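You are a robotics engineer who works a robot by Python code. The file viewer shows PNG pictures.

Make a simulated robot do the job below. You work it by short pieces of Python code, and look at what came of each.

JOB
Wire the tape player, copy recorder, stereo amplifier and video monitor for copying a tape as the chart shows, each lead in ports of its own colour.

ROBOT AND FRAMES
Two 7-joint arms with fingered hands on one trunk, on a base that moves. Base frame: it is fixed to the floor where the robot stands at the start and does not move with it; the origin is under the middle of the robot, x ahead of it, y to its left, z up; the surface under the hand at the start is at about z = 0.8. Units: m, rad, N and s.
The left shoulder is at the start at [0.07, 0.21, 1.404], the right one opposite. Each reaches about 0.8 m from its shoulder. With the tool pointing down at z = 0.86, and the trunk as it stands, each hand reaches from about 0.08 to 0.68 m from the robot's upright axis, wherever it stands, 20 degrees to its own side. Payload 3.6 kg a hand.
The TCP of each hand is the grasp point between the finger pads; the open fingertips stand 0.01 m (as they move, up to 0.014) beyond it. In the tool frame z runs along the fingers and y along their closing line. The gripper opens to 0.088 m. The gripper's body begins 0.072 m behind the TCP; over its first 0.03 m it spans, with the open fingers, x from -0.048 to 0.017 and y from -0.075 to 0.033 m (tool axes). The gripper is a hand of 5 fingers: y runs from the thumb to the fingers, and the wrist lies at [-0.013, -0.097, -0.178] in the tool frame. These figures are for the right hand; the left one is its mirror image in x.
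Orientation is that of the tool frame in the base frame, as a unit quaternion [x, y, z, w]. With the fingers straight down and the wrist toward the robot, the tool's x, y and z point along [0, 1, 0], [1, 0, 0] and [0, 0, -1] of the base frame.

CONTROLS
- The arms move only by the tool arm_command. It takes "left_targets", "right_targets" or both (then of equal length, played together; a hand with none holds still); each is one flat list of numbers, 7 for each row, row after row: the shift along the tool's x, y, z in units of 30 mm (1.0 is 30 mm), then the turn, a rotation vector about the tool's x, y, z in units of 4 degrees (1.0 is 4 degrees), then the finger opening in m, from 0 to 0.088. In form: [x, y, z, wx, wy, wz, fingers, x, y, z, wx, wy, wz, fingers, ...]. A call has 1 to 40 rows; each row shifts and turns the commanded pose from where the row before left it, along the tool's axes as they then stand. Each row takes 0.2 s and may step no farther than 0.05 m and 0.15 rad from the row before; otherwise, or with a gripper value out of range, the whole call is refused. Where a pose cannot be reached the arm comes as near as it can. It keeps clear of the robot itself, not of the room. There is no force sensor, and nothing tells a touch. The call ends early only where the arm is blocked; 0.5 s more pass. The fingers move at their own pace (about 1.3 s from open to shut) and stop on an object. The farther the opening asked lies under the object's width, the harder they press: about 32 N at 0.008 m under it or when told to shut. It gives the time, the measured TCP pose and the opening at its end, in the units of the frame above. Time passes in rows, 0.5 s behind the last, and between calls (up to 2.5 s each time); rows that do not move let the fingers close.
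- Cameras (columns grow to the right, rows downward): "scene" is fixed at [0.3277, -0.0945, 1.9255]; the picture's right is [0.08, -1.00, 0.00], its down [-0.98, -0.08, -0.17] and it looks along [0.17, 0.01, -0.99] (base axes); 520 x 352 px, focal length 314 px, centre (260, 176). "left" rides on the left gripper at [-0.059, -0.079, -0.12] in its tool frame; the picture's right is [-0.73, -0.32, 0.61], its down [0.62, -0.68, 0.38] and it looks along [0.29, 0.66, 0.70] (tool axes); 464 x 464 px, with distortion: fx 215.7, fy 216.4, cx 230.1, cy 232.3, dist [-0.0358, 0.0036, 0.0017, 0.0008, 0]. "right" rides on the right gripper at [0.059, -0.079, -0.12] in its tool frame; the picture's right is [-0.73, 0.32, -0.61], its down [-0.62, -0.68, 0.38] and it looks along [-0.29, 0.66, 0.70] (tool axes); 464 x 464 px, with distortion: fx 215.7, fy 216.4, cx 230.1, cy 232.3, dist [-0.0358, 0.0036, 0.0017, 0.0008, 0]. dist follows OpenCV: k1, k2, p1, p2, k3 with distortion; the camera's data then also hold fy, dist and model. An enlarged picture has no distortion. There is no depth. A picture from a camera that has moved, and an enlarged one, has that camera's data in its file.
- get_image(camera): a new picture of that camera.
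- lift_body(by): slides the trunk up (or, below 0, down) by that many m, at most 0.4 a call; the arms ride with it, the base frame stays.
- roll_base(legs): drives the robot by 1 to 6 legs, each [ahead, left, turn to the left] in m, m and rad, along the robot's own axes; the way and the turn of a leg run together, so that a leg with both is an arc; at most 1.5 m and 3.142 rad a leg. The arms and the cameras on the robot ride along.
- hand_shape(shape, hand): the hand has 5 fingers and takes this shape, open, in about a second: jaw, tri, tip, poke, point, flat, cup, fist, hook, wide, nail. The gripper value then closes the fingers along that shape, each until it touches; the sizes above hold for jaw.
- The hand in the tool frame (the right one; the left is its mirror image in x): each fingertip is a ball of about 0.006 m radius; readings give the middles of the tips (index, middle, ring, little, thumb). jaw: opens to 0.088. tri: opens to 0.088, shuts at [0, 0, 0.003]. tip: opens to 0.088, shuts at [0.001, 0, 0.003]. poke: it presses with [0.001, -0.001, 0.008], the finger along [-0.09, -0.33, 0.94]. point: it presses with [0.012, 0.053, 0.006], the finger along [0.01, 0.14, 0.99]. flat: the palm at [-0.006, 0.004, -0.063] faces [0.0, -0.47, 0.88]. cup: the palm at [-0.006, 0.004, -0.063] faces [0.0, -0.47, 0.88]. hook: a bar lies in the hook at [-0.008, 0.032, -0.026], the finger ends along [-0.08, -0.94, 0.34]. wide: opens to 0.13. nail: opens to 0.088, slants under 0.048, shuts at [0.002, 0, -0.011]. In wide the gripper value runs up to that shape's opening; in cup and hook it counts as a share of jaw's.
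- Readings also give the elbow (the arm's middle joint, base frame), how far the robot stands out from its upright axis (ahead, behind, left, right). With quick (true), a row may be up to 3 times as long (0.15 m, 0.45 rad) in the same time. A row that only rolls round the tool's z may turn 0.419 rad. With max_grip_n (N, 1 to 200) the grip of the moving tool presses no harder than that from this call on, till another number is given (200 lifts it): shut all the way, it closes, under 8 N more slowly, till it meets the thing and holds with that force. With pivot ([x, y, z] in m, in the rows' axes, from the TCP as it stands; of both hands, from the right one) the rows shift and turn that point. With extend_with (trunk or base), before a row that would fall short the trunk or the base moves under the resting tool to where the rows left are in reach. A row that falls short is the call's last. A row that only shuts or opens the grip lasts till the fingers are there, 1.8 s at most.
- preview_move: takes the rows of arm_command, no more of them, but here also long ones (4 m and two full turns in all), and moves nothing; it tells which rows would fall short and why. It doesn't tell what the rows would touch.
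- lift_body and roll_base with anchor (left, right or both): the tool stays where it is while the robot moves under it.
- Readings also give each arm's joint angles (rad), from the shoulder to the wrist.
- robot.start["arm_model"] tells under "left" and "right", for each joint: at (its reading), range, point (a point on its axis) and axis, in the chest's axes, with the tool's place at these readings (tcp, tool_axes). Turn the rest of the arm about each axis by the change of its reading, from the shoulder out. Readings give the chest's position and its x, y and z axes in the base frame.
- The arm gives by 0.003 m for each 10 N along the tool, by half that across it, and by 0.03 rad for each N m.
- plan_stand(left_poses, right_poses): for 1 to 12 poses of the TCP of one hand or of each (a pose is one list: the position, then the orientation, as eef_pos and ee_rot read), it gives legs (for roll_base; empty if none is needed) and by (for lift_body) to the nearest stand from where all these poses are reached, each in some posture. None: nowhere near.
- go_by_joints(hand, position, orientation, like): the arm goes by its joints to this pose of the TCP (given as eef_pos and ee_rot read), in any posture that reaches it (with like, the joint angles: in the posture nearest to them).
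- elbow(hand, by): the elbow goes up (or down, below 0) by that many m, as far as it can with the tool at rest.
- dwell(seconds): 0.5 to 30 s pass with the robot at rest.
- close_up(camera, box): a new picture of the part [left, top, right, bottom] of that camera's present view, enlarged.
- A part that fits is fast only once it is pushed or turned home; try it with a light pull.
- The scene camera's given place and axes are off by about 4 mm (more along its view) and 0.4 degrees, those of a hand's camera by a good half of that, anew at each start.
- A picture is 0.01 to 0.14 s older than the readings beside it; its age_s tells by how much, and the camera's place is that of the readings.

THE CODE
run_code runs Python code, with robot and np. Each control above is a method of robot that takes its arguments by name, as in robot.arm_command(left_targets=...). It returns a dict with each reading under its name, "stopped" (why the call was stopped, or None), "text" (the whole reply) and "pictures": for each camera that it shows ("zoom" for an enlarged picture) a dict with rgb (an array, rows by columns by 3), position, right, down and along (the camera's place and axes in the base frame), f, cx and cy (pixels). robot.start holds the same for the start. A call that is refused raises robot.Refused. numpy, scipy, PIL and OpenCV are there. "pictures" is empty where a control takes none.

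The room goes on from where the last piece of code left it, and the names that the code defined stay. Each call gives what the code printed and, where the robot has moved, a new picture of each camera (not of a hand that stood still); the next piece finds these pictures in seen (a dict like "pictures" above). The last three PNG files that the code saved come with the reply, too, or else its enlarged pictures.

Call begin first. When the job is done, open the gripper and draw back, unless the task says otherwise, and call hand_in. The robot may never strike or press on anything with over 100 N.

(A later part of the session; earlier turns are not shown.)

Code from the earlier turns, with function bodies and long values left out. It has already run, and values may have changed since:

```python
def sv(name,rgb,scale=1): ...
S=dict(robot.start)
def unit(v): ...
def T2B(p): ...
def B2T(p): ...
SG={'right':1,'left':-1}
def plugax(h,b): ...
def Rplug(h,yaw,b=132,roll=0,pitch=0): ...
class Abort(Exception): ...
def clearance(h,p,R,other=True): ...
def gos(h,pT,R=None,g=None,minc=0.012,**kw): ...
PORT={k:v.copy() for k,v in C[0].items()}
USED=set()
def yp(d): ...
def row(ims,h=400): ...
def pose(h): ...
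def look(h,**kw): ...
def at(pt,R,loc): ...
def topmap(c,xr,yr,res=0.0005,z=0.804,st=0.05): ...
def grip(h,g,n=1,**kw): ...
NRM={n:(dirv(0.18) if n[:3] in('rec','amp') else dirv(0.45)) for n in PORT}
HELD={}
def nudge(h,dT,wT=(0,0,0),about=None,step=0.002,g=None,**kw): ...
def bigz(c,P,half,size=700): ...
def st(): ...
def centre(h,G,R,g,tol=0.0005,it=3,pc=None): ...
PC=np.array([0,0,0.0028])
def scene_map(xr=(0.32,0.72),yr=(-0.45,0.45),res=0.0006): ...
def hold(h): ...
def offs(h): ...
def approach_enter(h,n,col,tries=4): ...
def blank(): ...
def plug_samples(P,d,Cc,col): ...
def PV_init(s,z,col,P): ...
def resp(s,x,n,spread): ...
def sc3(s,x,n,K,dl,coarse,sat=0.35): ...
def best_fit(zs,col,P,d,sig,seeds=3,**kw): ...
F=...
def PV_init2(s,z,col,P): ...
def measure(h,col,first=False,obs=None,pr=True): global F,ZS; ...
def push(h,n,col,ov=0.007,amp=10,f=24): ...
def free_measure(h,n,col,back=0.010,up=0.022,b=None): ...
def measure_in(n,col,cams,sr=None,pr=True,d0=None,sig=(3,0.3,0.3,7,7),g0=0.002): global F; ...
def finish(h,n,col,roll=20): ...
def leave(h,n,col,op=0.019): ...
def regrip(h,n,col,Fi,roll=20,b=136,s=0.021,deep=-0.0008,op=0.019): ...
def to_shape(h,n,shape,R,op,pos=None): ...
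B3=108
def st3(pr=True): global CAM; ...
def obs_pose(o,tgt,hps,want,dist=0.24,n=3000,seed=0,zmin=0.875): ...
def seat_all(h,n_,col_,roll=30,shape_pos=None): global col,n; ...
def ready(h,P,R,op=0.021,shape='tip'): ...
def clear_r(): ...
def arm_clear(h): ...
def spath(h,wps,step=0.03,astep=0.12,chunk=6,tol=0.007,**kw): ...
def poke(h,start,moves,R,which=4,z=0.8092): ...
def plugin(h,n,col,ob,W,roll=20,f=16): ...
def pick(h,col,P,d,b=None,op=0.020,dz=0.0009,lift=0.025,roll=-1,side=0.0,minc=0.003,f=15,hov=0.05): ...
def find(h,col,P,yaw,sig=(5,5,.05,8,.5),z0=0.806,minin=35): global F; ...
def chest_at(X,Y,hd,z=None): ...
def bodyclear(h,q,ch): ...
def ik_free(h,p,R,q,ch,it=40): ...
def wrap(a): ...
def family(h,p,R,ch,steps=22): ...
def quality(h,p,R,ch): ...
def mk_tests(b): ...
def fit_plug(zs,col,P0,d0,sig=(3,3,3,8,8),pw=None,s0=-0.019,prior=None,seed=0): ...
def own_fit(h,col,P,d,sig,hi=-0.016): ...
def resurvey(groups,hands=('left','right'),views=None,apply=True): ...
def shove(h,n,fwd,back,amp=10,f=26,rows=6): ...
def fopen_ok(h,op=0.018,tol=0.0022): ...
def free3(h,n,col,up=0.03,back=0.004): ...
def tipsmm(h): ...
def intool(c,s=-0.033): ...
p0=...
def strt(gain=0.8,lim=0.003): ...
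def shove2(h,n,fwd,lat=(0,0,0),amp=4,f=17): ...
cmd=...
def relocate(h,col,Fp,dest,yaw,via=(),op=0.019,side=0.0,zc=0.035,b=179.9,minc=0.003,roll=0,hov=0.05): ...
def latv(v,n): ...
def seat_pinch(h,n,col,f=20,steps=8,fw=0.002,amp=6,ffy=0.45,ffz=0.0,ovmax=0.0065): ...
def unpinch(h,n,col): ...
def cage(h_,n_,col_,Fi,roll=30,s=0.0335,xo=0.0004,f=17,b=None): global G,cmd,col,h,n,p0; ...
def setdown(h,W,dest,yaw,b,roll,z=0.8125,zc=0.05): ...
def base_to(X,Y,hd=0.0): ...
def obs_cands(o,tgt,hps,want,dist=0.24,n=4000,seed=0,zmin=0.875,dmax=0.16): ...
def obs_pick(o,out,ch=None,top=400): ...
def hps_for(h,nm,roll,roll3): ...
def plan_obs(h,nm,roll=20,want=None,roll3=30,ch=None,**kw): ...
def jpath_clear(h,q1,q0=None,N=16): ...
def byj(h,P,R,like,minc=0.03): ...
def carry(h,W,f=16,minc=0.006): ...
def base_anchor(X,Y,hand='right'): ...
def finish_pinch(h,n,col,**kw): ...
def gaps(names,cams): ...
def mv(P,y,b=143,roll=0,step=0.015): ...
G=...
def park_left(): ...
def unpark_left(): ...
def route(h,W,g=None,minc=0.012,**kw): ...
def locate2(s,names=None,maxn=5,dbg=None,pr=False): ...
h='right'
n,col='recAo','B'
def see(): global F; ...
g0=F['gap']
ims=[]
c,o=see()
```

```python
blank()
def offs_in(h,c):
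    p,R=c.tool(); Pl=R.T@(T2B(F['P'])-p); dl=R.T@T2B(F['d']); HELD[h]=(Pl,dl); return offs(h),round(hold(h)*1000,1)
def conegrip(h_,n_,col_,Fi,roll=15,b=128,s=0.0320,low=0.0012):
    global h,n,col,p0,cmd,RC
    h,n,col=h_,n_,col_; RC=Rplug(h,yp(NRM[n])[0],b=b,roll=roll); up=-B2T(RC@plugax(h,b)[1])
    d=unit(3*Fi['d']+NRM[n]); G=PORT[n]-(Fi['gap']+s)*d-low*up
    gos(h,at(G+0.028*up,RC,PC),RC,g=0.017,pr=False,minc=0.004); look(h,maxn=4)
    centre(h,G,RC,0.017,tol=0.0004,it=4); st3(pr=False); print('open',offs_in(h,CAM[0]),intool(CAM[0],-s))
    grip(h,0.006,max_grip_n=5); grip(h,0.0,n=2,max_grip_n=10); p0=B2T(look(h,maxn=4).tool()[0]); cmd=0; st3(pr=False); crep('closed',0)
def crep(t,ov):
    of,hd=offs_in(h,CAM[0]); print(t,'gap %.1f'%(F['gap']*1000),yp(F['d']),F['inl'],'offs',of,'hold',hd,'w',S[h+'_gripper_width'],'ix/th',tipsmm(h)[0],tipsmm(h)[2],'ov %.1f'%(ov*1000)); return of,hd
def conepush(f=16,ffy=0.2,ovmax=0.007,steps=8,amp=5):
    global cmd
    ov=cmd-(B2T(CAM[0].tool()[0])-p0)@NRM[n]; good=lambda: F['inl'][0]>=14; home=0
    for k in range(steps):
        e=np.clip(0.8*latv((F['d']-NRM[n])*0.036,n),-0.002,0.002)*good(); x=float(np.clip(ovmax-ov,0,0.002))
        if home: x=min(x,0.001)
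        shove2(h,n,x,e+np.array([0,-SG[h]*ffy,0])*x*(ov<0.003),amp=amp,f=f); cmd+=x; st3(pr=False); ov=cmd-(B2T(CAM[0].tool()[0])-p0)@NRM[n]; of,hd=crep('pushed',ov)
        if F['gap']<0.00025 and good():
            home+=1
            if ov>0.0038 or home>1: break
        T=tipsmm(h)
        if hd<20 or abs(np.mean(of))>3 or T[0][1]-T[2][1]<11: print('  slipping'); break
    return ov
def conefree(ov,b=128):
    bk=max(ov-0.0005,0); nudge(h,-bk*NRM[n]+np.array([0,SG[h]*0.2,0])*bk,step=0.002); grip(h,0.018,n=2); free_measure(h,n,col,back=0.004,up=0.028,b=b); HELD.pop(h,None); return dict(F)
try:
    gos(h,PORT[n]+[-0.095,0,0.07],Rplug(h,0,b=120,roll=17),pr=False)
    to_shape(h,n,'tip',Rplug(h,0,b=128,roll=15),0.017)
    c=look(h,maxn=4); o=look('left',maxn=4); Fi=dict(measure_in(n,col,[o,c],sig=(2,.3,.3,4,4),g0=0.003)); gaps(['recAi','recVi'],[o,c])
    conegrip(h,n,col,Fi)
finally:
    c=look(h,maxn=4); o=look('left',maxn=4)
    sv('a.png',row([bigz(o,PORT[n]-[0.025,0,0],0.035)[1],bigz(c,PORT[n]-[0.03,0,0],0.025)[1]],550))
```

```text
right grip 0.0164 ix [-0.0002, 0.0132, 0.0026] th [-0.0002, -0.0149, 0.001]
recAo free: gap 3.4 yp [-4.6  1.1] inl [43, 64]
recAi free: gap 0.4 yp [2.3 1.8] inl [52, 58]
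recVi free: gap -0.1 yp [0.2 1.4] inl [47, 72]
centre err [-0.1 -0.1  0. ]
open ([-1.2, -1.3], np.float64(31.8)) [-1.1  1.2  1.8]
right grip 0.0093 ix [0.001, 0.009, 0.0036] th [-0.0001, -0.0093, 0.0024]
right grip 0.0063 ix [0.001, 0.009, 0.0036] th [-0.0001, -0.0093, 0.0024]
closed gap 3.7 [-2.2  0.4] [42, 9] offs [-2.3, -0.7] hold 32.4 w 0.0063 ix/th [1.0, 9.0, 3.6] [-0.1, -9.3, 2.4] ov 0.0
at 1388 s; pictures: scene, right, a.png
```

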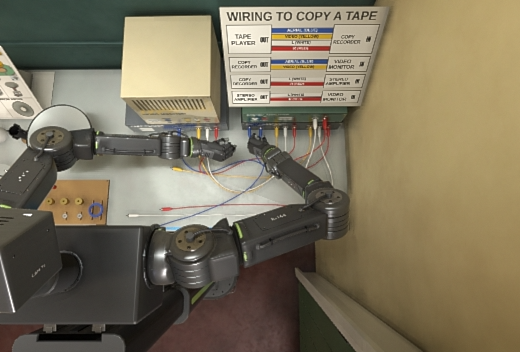

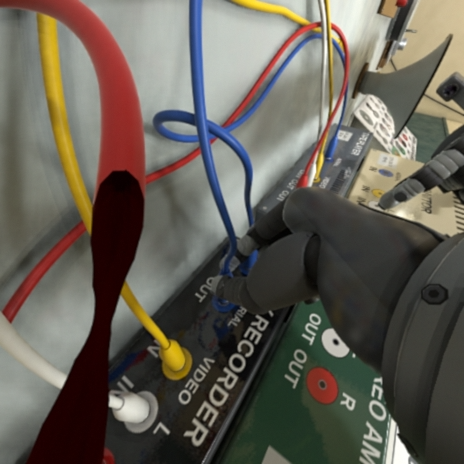

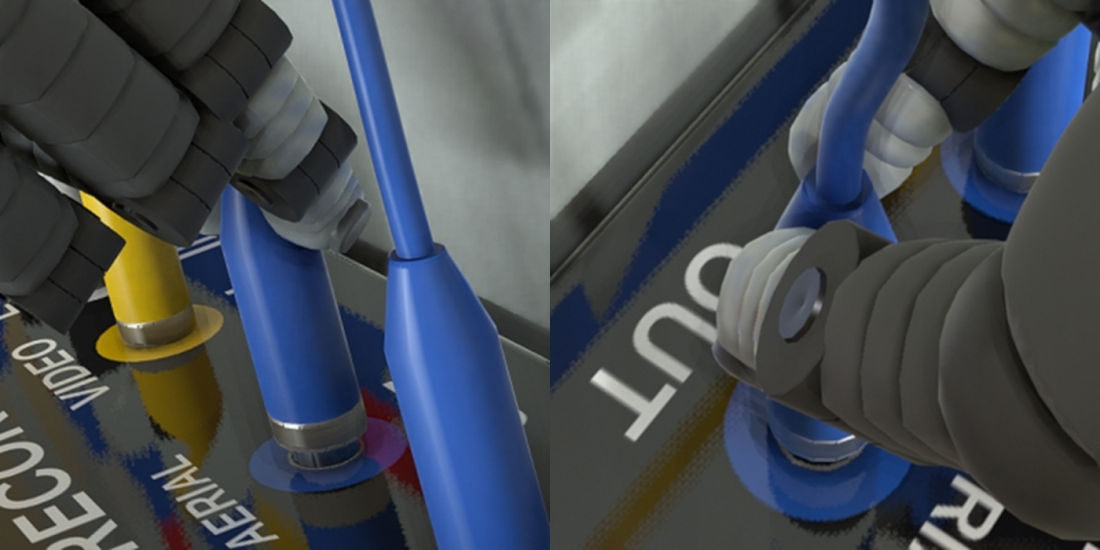

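```python
blank()
try:
    ov=conepush(f=16)
    im=bigz(CAM[0],PORT[n]-[0.03,0,0],0.025)[1]
    Fi=conefree(ov)
finally:
    o=look('left',maxn=4)
    sv('a.png',row([im]+F['ims']+[bigz(o,PORT[n]-[0.003,0,0],0.014)[1]],400))
```

```text
pushed gap 3.1 [-2.2 -2. ] [41, 13] offs [-5.6, -2.1] hold 31.5 w 0.0064 ix/th [3.2, 6.7, 2.9] [0.1, -6.8, 1.2] ov 0.6
  slipping
right grip 0.0184 ix [0.0008, 0.0146, 0.0039] th [0.0002, -0.0156, 0.0015]
recAo free: gap 2.9 yp [-2.4 -2.1] inl [46, 67]
at 1394 s; pictures: scene, right, a.png
```

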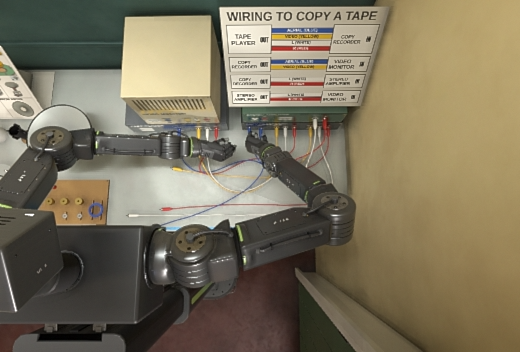

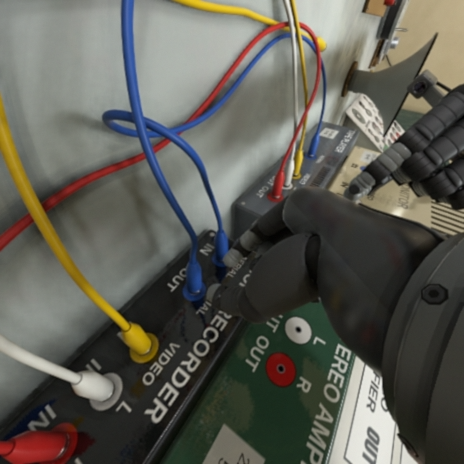

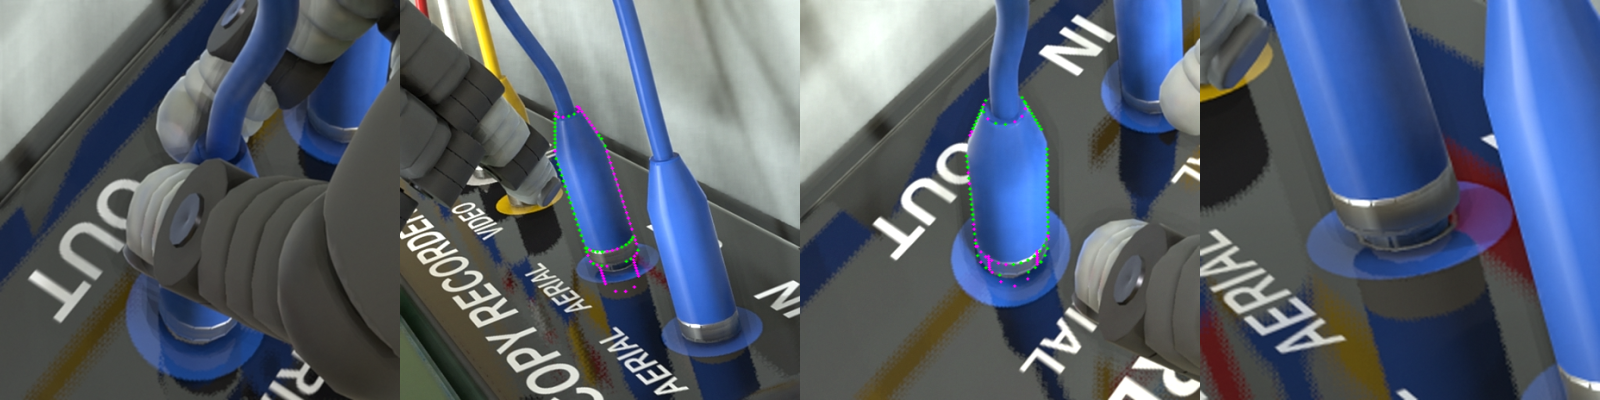

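```python
blank()
im=None
try:
    conegrip(h,n,col,Fi,roll=17,b=118,s=0.0315,low=-0.0005)
    ov=conepush(f=15,amp=4)
    im=bigz(CAM[0],PORT[n]-[0.03,0,0],0.025)[1]
    Fi=conefree(ov,b=118)
finally:
    o=look('left',maxn=4)
    sv('a.png',row(([im] if im is not None else [])+F['ims']+[bigz(o,PORT[n]-[0.003,0,0],0.014)[1]],400))
```

```text
centre err [-0.09  0.37  0.66]
open ([-0.6, 0.7], np.float64(31.7)) [0.4 0.1 3.2]
right grip 0.0071 ix [0.0011, 0.0072, 0.0035] th [0.0008, -0.0095, 0.0024]
right grip 0.0068 ix [0.0011, 0.0072, 0.0035] th [0.0008, -0.0095, 0.0024]
closed gap 3.1 [ 1.3 -0.7] [46, 18] offs [1.0, 1.8] hold 31.8 w 0.0068 ix/th [1.1, 7.2, 3.5] [0.8, -9.5, 2.4] ov 0.0
pushed gap 2.6 [1.2 3.1] [44, 17] offs [4.1, 3.0] hold 30.7 w 0.005 ix/th [0.3, 5.3, 2.7] [1.5, -7.3, 2.8] ov 0.6
  slipping
right grip 0.0188 ix [0.0003, 0.016, 0.0029] th [0.0005, -0.0157, 0.0037]
recAo free: gap 2.6 yp [1.7 2.8] inl [40, 73]
at 1405 s; pictures: scene, right, a.png
```

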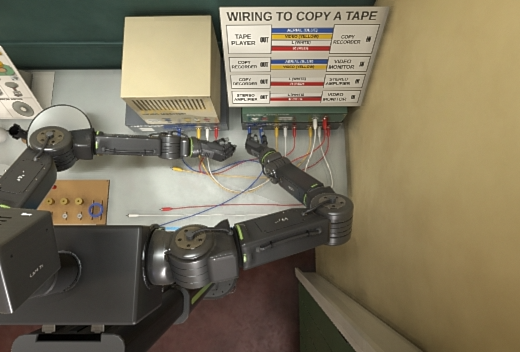

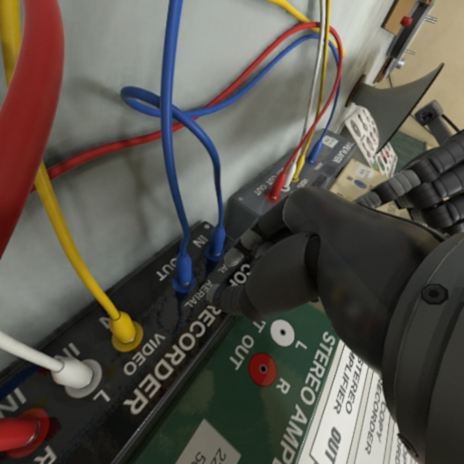

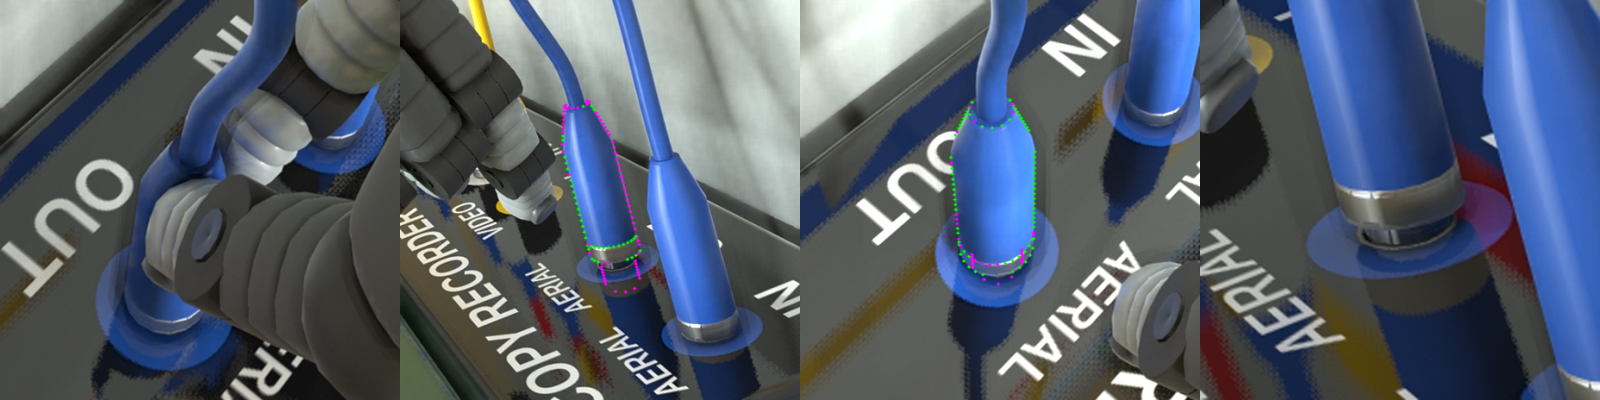

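```python
blank()
def conepush(f=16,ffy=0.2,ovmax=0.007,steps=8,amp=5,fw=0.002,hmin=20,fb=0.8):
    global cmd
    ov=cmd-(B2T(CAM[0].tool()[0])-p0)@NRM[n]; good=lambda: F['inl'][0]>=14; home=0
    for k in range(steps):
        e=np.clip(fb*latv((F['d']-NRM[n])*(hold(h)+0.004),n),-0.002,0.002)*good(); x=float(np.clip(ovmax-ov,0,fw))
        if home: x=min(x,0.001)
        shove2(h,n,x,e+np.array([0,-SG[h]*ffy,0])*x*(ov<0.003),amp=amp,f=f); cmd+=x; st3(pr=False); ov=cmd-(B2T(CAM[0].tool()[0])-p0)@NRM[n]; of,hd=crep('pushed',ov)
        if F['gap']<0.00025 and good():
            home+=1
            if ov>0.0038 or home>1: break
        T=tipsmm(h)
        if hd<hmin or abs(np.mean(of))>3 or T[0][1]-T[2][1]<11: print('  slipping'); break
    return ov
im=None
try:
    conegrip(h,n,col,Fi,roll=14,b=130,s=0.0245,low=0.0003)
    ov=conepush(f=26,amp=4,fw=0.003,hmin=14,fb=0.6)
    im=bigz(CAM[0],PORT[n]-[0.03,0,0],0.025)[1]
    Fi=conefree(ov,b=130)
finally:
    o=look('left',maxn=4)
    sv('a.png',row(([im] if im is not None else [])+F['ims']+[bigz(o,PORT[n]-[0.003,0,0],0.014)[1]],400))
```

```text
centre err [-0.73 -0.2  -0.08]
open ([-0.6, -0.3], np.float64(25.2)) [-0.4  0.2  3.4]
right grip 0.0101 ix [0.0011, 0.0103, 0.0032] th [0.0003, -0.0096, 0.0018]
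right grip 0.0085 ix [0.0005, 0.0104, 0.0024] th [-0.0001, -0.0088, 0.002]
closed gap 2.9 [1.  3.2] [36, 4] offs [-0.0, 0.7] hold 24.2 w 0.0085 ix/th [0.5, 10.4, 2.4] [-0.1, -8.8, 2.0] ov 0.0
pushed gap 2.4 [ 6.4 10.3] [37, 19] offs [7.5, 11.2] hold 21.4 w 0.0065 ix/th [2.3, 4.2, 0.7] [-1.9, -2.2, -0.6] ov 0.5
  slipping
right grip 0.0196 ix [-0.0002, 0.0149, 0.0027] th [0.0004, -0.0165, 0.0019]
recAo free: gap 2.7 yp [3.1 5.1] inl [45, 71]
at 1417 s; pictures: scene, right, a.png
```

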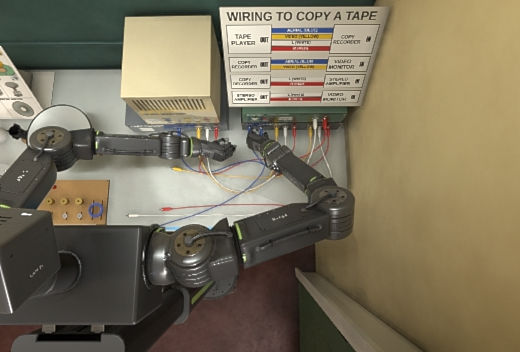

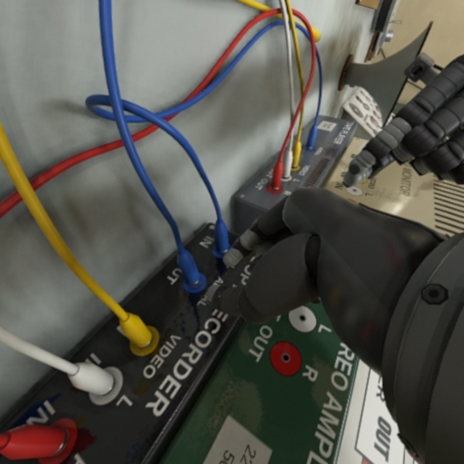

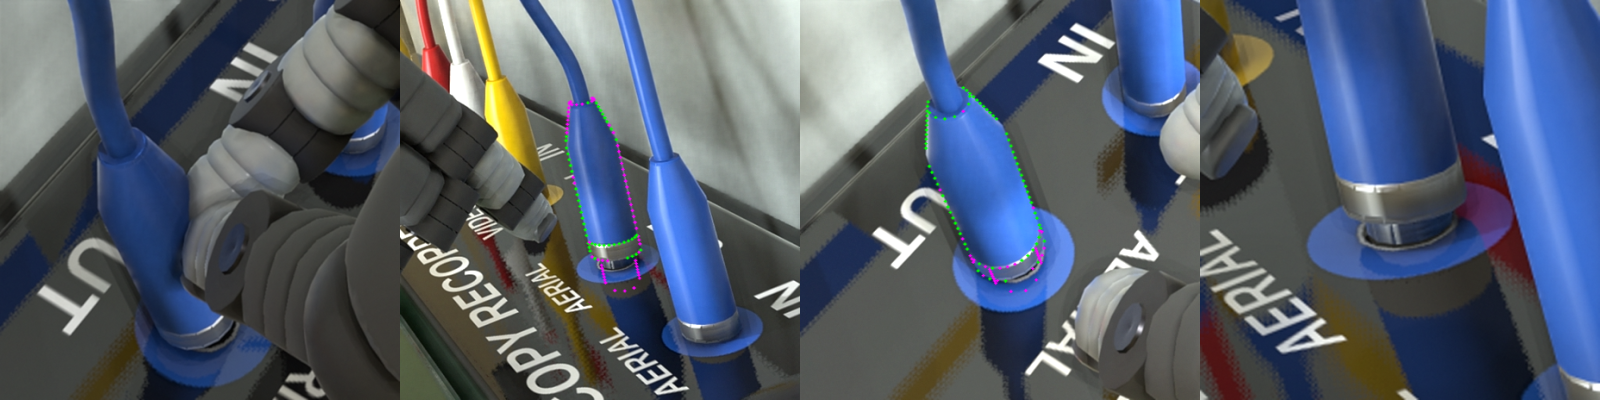

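```python
blank()
def cage(h_,n_,col_,Fi,roll=30,s=0.0330,xo=0.0006,f=15,ffy=0.15,atts=3,ovmax=0.0068,amp=4):
    global h,n,col,p0,G,cmd
    h,n,col=h_,n_,col_; R3=Rplug(h,yp(NRM[n])[0],b=B3,roll=roll); up3=-B2T(R3@plugax(h,B3)[1]); pc=np.array([-SG[h]*xo,0.0006,0.003]); ty=B2T(R3[:,1])
    def lim(e): return e-ty*min(0,e@ty+0.0004)
    for att in range(atts):
        d=unit(5*Fi['d']+NRM[n]); G=PORT[n]-(Fi['gap']+s)*d
        gos(h,at(G+0.03*up3,R3,pc),R3,g=0.018,pr=False,minc=0.004); look(h,maxn=4)
        c=centre(h,G,R3,0.018,pc=pc,tol=0.0005,it=4)
        grip(h,0.0,n=2,max_grip_n=11); p0=B2T(look(h,maxn=4).tool()[0]); cmd=0; st3(pr=False); ov=0
        def rep(t): 
            it=intool(CAM[0]); T=tipsmm(h); print(t,'gap %.1f'%(F['gap']*1000),yp(F['d']),F['inl'],'in tool',it,T,'ov %.1f'%(ov*1000))
            return (it[1]>3.8 or abs(T[1][0])>10.6 or T[1][1]<it[1]+2.5 or abs(it[0])>4.5 or it[2]<-2.5 or (ang()>6.5 and good()))
        ang=lambda: np.degrees(np.arccos(F['d']@NRM[n])); good=lambda: F['inl'][0]>=14; bad=rep('closed')
        for k in range(2):
            if ang()>2.5 and good() and not bad: nudge(h,lim(np.clip(0.65*latv((F['d']-NRM[n])*0.038,n),-0.002,0.002)),step=0.002); st3(pr=False); bad=rep('straightened')
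        home=0
        for k in range(7):
            if bad: print('  stop: unsafe hold'); break
            e=lim(np.clip(0.6*latv((F['d']-NRM[n])*0.038,n),-0.0015,0.0015))*good(); x=float(np.clip(ovmax-ov,0,0.002))
            if home: x=min(x,0.001)
            shove2(h,n,x,e+np.array([0,-SG[h]*ffy,0])*x*(ov<0.003),amp=amp,f=f); cmd+=x; st3(pr=False); ov=cmd-(B2T(CAM[0].tool()[0])-p0)@NRM[n]; bad=rep('pushed')
            if F['gap']<0.00025 and good(): 
                home+=1
                if ov>0.0033 or home>1: break
        ims=list(F['ims']); bk=max(ov-0.001,0)
        if bk>0: nudge(h,-bk*NRM[n]+np.array([0,SG[h]*0.3,0])*bk,step=0.002,max_grip_n=8)
        grip(h,0.018,n=2); c,o=free3(h,n,col); Fi=dict(F)
        if Fi['gap']<0.00035: USED.add(n); break
        if Fi['gap']>0.007: raise Abort('came out')
    return Fi,ims+[bigz(o,PORT[n]-[0.003,0,0],0.014)[1]]
ims=[]
try:
    R3=Rplug(h,yp(NRM[n])[0],b=B3,roll=20)
    to_shape(h,n,'tri',R3,0.018)
    Fi,ims=cage(h,n,col,Fi,roll=20,atts=1)
finally:
    sv('a.png',row(ims or F['ims'],450))
```

```text
right grip 0.0197 ix [0.0063, 0.014, 0.0035] th [0.0005, -0.0164, 0.0025]
centre err [-0.38 -0.45 -0.13]
right grip 0.0 ix [0.0072, 0.0006, 0.0036] th [0.0001, -0.0085, 0.0028]
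closed gap 2.8 [4.9 1. ] [45, 13] in tool [-2.1 -1.8  2.9] [[7.2, 0.6, 3.6], [-7.7, 7.7, 3.4], [0.1, -8.5, 2.8]] ov 0.0
straightened gap 3.0 [3.3 0.6] [45, 16] in tool [-2.  -1.9  2.7] [[7.2, 0.6, 3.6], [-7.7, 7.7, 3.4], [0.3, -10.7, 2.5]] ov 0.0
straightened gap 3.0 [1.3 0.6] [44, 21] in tool [-2.  -1.9  2.8] [[6.9, 0.0, 2.7], [-8.0, 5.5, 2.7], [0.3, -10.7, 2.5]] ov 0.0
pushed gap 2.6 [-1.  -1.1] [39, 24] in tool [-1.6 -1.5  2.5] [[6.5, -3.3, 1.5], [-11.0, 2.1, 2.0], [0.9, -8.7, 3.0]] ov 1.3
  stop: unsafe hold
right grip 0.0185 ix [0.0073, 0.0145, 0.0035] th [0.0006, -0.0145, 0.0031]
recAo free: gap 1.3 yp [1.  0.8] inl [45, 2]
at 1436 s; pictures: scene, right, a.png
```

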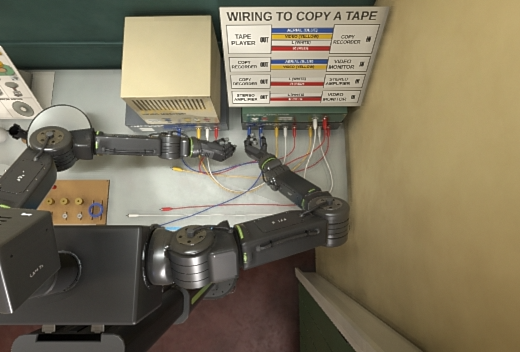

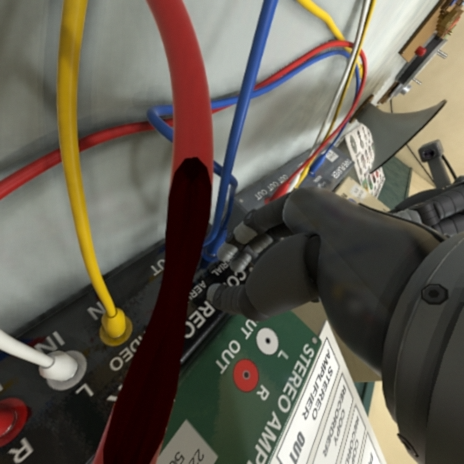

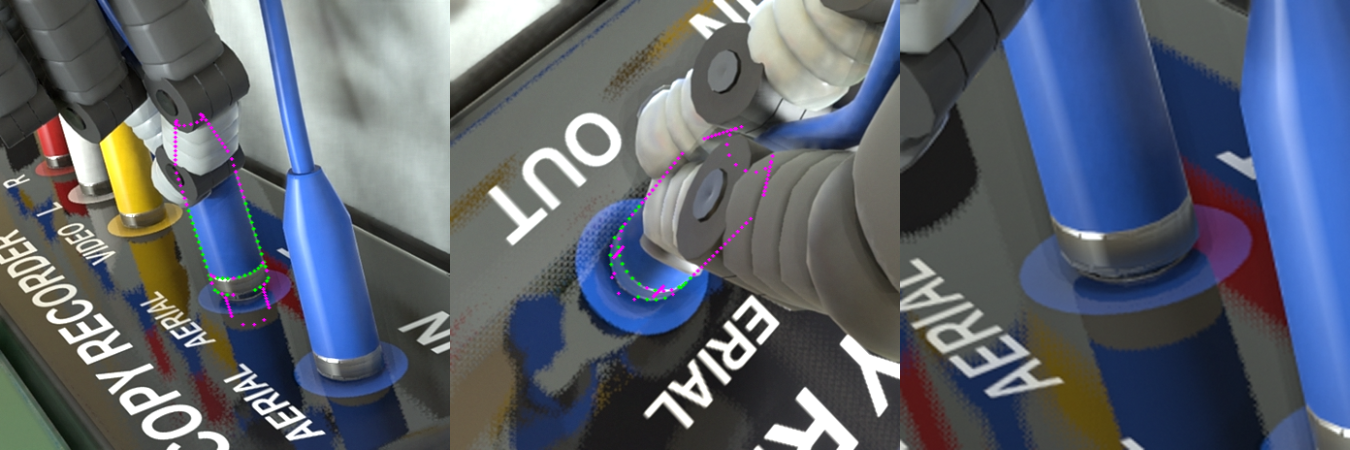

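```python
blank()
ims=[]
try:
    nudge(h,[0,0.0,0.02],step=0.008); c=look(h,maxn=4); o=look('left',maxn=4); Fi=dict(measure_in(n,col,[o,c],sig=(2,.3,.3,3,3),g0=0.0015))
    Fi,ims=cage(h,n,col,Fi,roll=20,atts=1,f=11,xo=0.0,s=0.0325,amp=5)
finally:
    sv('a.png',row(ims or F['ims'],450))
```

```text
recAo free: gap 1.9 yp [-2.9  0.3] inl [38, 75]
centre err [-0.43  0.06 -1.06]
right grip 0.0 ix [0.0083, 0.0028, 0.0021] th [0.001, -0.0054, 0.003]
closed gap 2.1 [-3.6  0.6] [38, 29] in tool [-1.2  1.6  3.3] [[8.3, 2.8, 2.1], [-7.3, 8.7, 3.7], [1.0, -5.4, 3.0]] ov 0.0
straightened gap 2.0 [-4.1  0.5] [37, 29] in tool [-1.3  1.7  3.3] [[8.0, 2.8, 3.5], [-7.3, 8.7, 3.7], [1.3, -4.7, 2.0]] ov 0.0
straightened gap 2.1 [-4.9 -0.4] [39, 34] in tool [-2.4  2.5  3.2] [[5.6, 2.8, 2.3], [-7.7, 9.8, 4.1], [-0.1, -4.8, 2.1]] ov 0.0
pushed gap 1.9 [-3.3  0.2] [40, 26] in tool [-2.4  2.8  2.5] [[6.4, 2.6, 1.8], [-7.7, 9.8, 4.1], [-0.1, -4.8, 2.1]] ov 1.3
pushed gap 1.5 [-2.5 -0. ] [44, 29] in tool [-2.3  3.2  2.3] [[6.4, 2.6, 1.8], [-7.7, 10.7, 3.8], [0.2, -4.1, 1.9]] ov 2.8
pushed gap 0.7 [-1.8  0.4] [43, 24] in tool [-2.5  3.2  1.8] [[6.4, 2.6, 1.8], [-7.7, 10.7, 3.8], [0.2, -4.1, 1.9]] ov 3.6
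pushed gap -0.1 [1.6 0.8] [47, 21] in tool [-1.7  2.1  2.3] [[6.0, 0.7, 1.9], [-7.7, 10.7, 3.8], [0.2, -4.1, 1.9]] ov 5.1
right grip 0.0187 ix [0.0076, 0.0151, 0.003] th [0.0001, -0.0159, 0.0032]
recAo free: gap 0.3 yp [ 0.2 -0. ] inl [37, 70]
at 1458 s; pictures: scene, right, a.png
```

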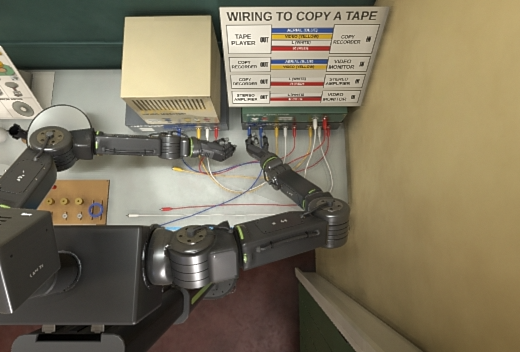

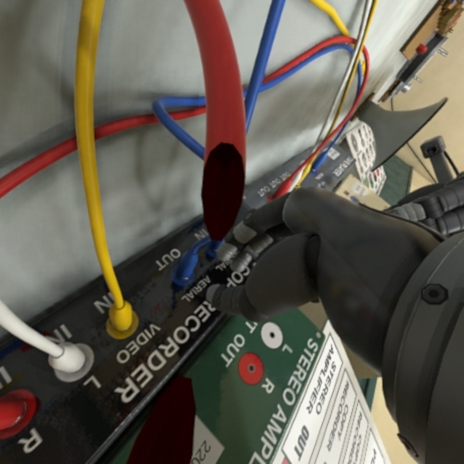

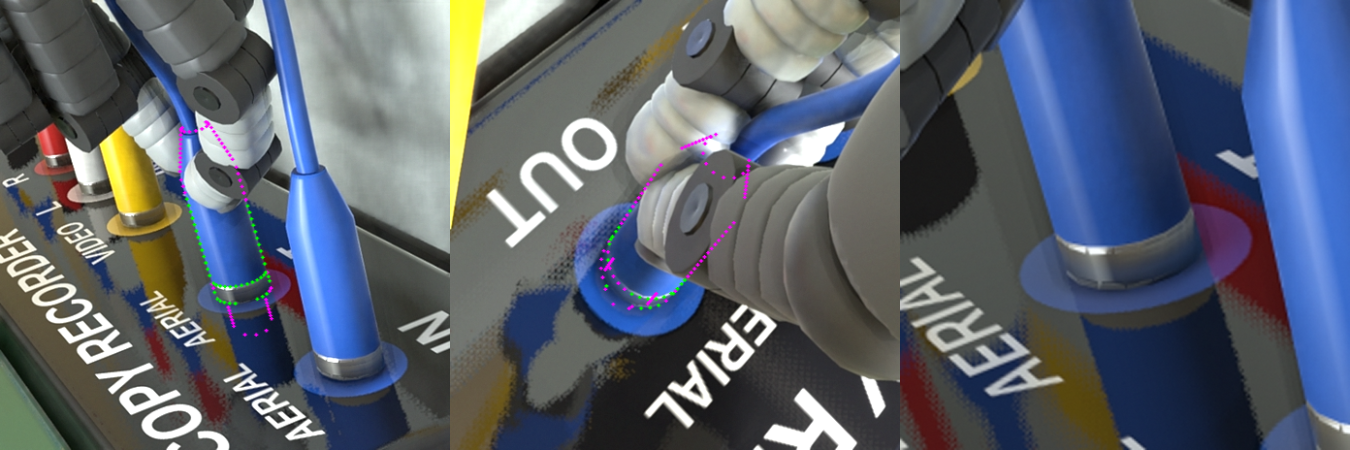

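```python
blank()
USED.add('recAo')
gos('left',B2T(pose('left')[0])+[0,0.04,0.0],pr=False)
gos(h,PORT['recAi']+[-0.075,-0.005,0.06],Rplug(h,0,b=B3,roll=25),pr=False)
c=look(h,maxn=5); o=look('left',maxn=5); print(c.res,o.res)
ims=gaps(['recAi','recAo','recVi'],[o,c])
sv('a.png',row([bigz(o,PORT[k]-[0.003,0,0],0.014)[1] for k in ('recAi','recAo','recVi')],450))
```

```text
{'ampRo': 0.04, 'ampLo': 0.04, 'recVi': 0.02, 'recAo': 0.03, 'recLi': 0.03} {'monR': 0.03, 'tapL': 0.03, 'tapR': 0.01, 'recAi': 0.08, 'recAo': 0.09}
recAi free: gap 0.6 yp [-0.9  4. ] inl [39, 70]
recAo free: gap 0.1 yp [-0.   0.4] inl [39, 74]
recVi free: gap 0.0 yp [0.2 1.5] inl [45, 72]
at 1460 s; pictures: scene, right, left, a.png
```

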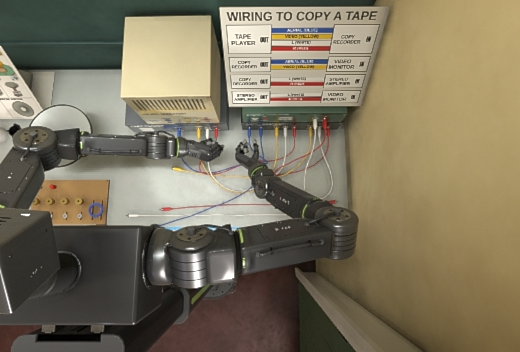

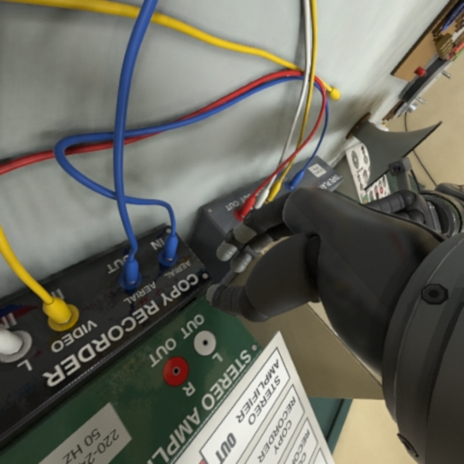

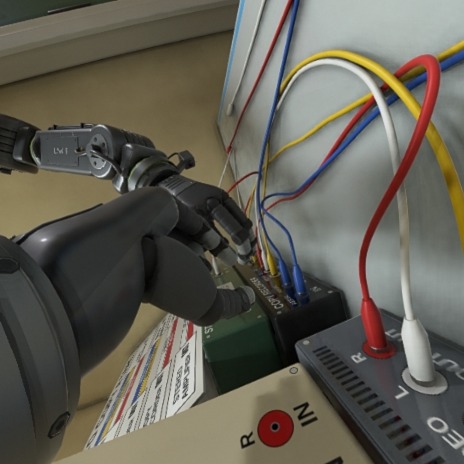

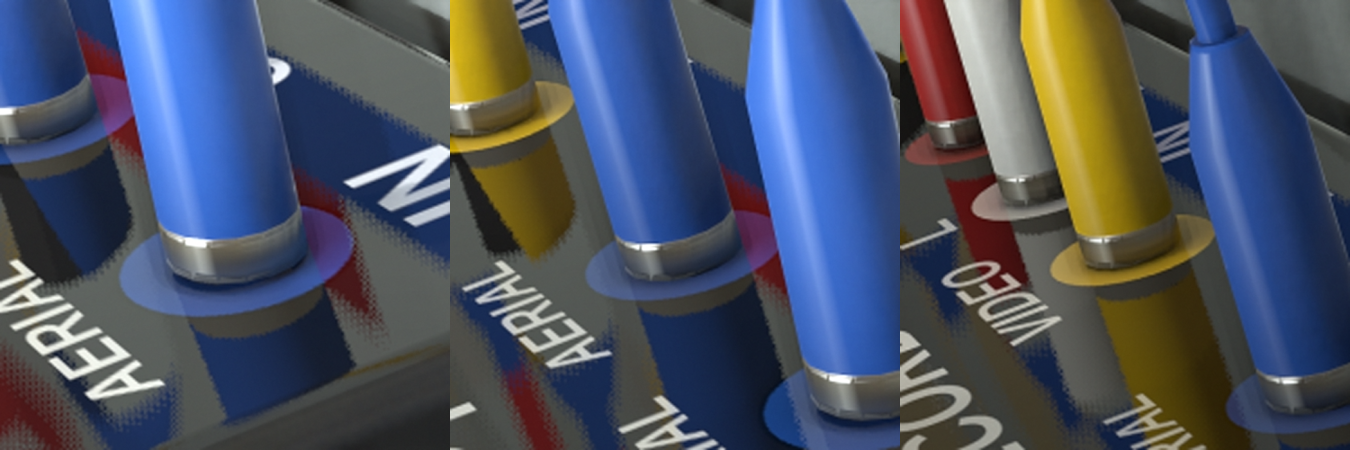

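```python
blank()
ims=[]
try:
    Fi=dict(measure_in('recAi','B',[o,c],sig=(2,.3,.3,4,4),g0=0.0005))
    Fi,ims=cage('right','recAi','B',Fi,roll=27,atts=2,f=11,xo=0.0,s=0.0325,amp=4)
    c=look(h,maxn=4); o=look('left',maxn=4); gaps(['recAo'],[o,c])
finally:
    sv('a.png',row(ims or F['ims'],450))
```

```text
recAi free: gap 0.6 yp [-0.9  4. ] inl [40, 69]
centre err [-0.18  0.54 -0.83]
right grip 0.0013 ix [0.0067, 0.0053, 0.0028] th [-0.0009, -0.0084, 0.0023]
closed gap 0.6 [-1.8  2.3] [37, 11] in tool [-0.9  0.6  2.7] [[6.7, 5.3, 2.8], [-7.8, 8.0, 4.4], [-0.9, -8.4, 2.3]] ov 0.0
straightened gap 0.7 [-2.4  1.7] [38, 11] in tool [-1.1  1.   2.7] [[8.4, 5.1, 2.8], [-7.8, 8.0, 4.4], [-0.9, -8.4, 2.3]] ov 0.0
straightened gap 0.7 [-1.8  1. ] [37, 13] in tool [-1.   1.3  2.8] [[6.7, 5.8, 2.5], [-7.8, 8.0, 4.4], [-0.1, -7.2, 1.7]] ov 0.0
pushed gap 0.5 [-0.1  0.9] [37, 11] in tool [-0.6  1.2  2.6] [[6.7, 5.8, 2.5], [-7.7, 8.5, 3.9], [-1.5, -6.6, 2.0]] ov 1.7
pushed gap 0.1 [0.9 0.2] [40, 11] in tool [-0.4  1.2  2.3] [[6.7, 5.8, 2.5], [-7.7, 8.5, 3.9], [-1.5, -6.6, 2.0]] ov 2.9
pushed gap -0.0 [0.4 0.5] [42, 8] in tool [-0.3  1.   2. ] [[6.7, 5.8, 2.5], [-7.7, 8.5, 3.9], [-1.5, -6.6, 2.0]] ov 3.6
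right grip 0.0181 ix [0.0085, 0.015, 0.0028] th [0.0, -0.0163, 0.0032]
recAi free: gap 0.1 yp [1.  0.5] inl [37, 79]
recAo free: gap -0.4 yp [0.  0.2] inl [10, 82]
at 1480 s; pictures: scene, right, a.png
```

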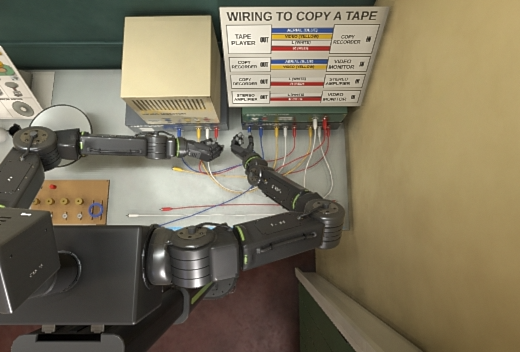

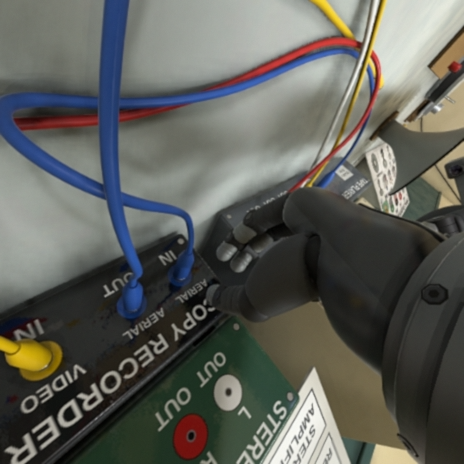

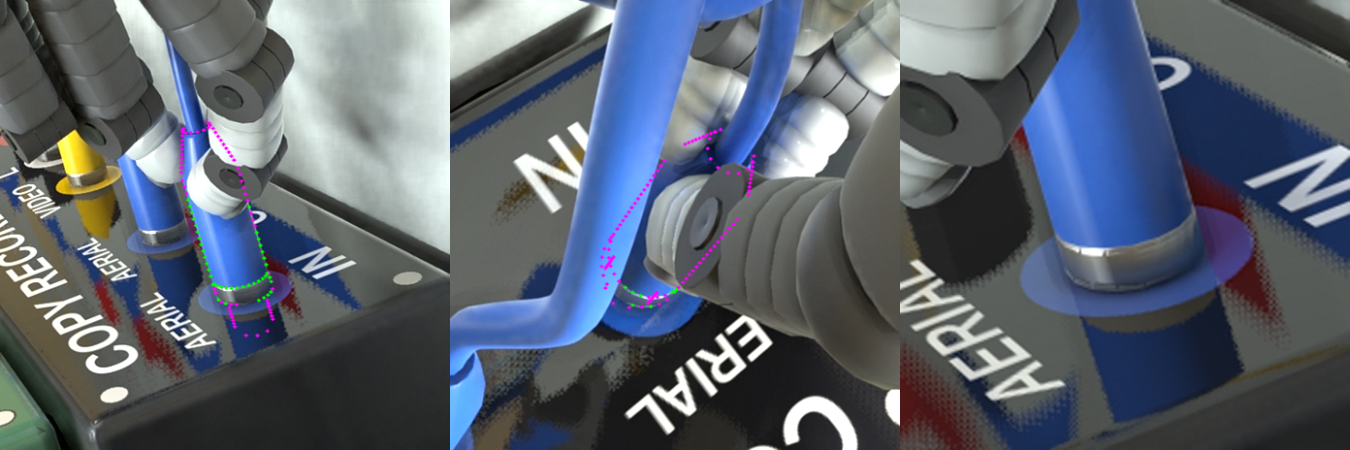

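```python
blank()
h='right'
try:
    gos(h,[.60,-.085,.93],Rplug(h,0,b=120,roll=20),pr=False)
    gos('left',[.59,.15,1.02],Rplug('left',-25,b=132,roll=5),pr=False)
    ready(h,[.57,-.15,1.0],Rplug(h,-15,b=132,roll=10),op=0.019,shape='tip')
    route(h,[([.50,-.24,1.0],-55,132,5),([.42,-.31,.95],-80,132,0),([.415,-.36,.872],-82,132,-1)],g=0.019)
    Fp=find(h,'R',[.423,-.385],-80,sig=(8,8,.05,10,.5),minin=30)
finally:
    c=look(h,maxn=4)
    sv('a.png',row([F['ims'][0],topmap(c.img(),(0.33,0.52),(-0.44,-0.24),0.0004,z=0.806)],480))
```

```text
right grip 0.0193 ix [0.0008, 0.0108, 0.0026] th [-0.0003, -0.0157, 0.0027]
right q [ 0.81  1.64 -2.25  1.87 -0.81 -1.07  1.76] elb [ 0.26 -0.29  1.28] (0.09875504345197374, 'wall')
found [ 0.4209 -0.3861  0.806 ] [-82.3   0. ] [72] n 4 raw z,pitch [ 0.806 -0.3  ]
at 1492 s; pictures: scene, right, left, a.png
```

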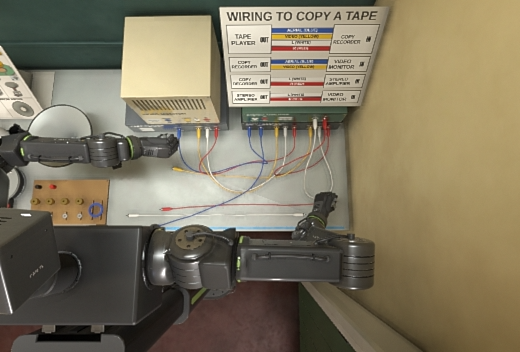

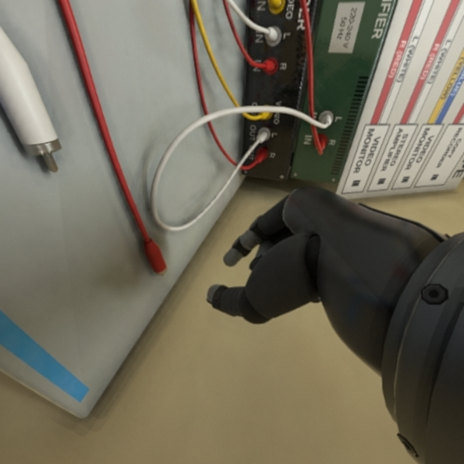

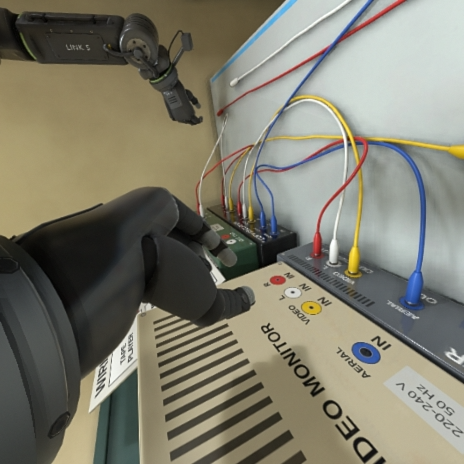

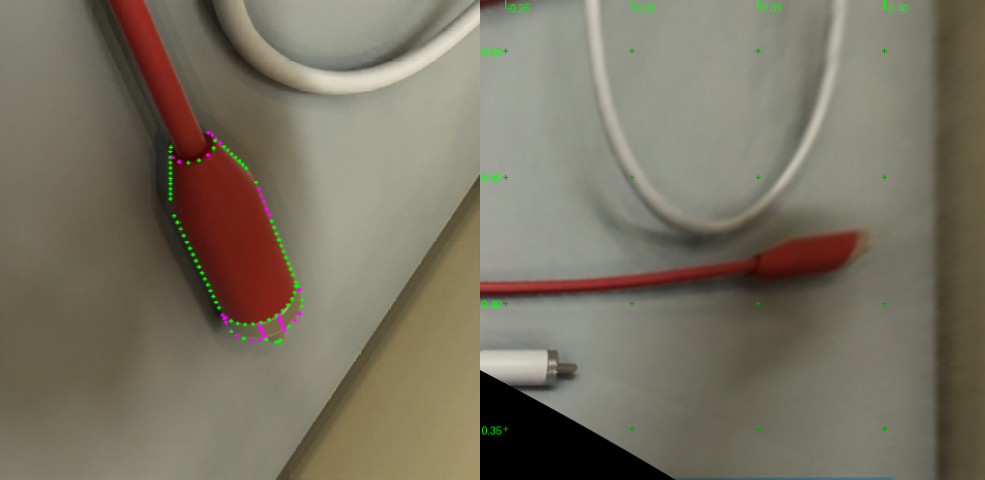

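```python
blank()
h,n,col='right','ampRo','R'
ims=[]
try:
    ob=plan_obs(h,n,roll=20,roll3=28,zmin=0.92)
    ims=pick(h,col,Fp['P'],Fp['d'],op=0.019,dz=0.0006,entry=0.012)
    carry(h,[([.425,-.34,.875],-78,3),([.465,-.27,.955],-55,8),([.545,-.19,.975],-25,14),([.615,-.135,.945],0,20)])
    plugin(h,n,col,ob,[],roll=20)
    print(B2T(S[h+'_elbow']),arm_clear(h),arm_clear('left'))
finally:
    sv('a.png',row(ims+F['ims'],380)); sv('b.png',scene_map())
```

```text
obs [ 0.587 -0.026  0.991] [-55.25   3.89  -7.42   0.29 291.41 316.1 ] [ 0.34 -0.89 -0.3 ] [ 1.54 -0.09 -2.17  1.54  1.31  0.08 -1.01]
pick err [-0.6  0.1 -0.2] n 4 inl [41] thumb x -0.0013
right grip 0.0093 ix [-0.0007, 0.0108, 0.0041] th [0.0005, -0.0089, 0.0009]
right grip 0.0098 ix [0.0012, 0.0091, 0.0035] th [-0.0003, -0.0078, 0.0027]
lifted w 0.0079 offs [-0.6, 1.3] inl [33] dx [ 0.1  0.  -0.8  1.   0.7]
w 0.0078 q [-0.66  1.67 -0.13  2.06  0.38 -0.09 -0.54] elb [ 0.31 -0.29  1.3 ]
w 0.0082 q [-1.091, 1.728, 0.284, 2.011, 0.138, -0.084, -0.257]
gap 32.3 lat 1.00 4.65 yp [1.8 6.5] inl [37, 33] hold 21.3 offs [-0.6, 0.5] w 0.0082 n 4 4
[ 0.3295 -0.2854  1.2966] (0.10630909582641003, 'wall') (0.04618756140677221, 'left')
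at 1507 s; pictures: scene, right, left, a.png, b.png
```

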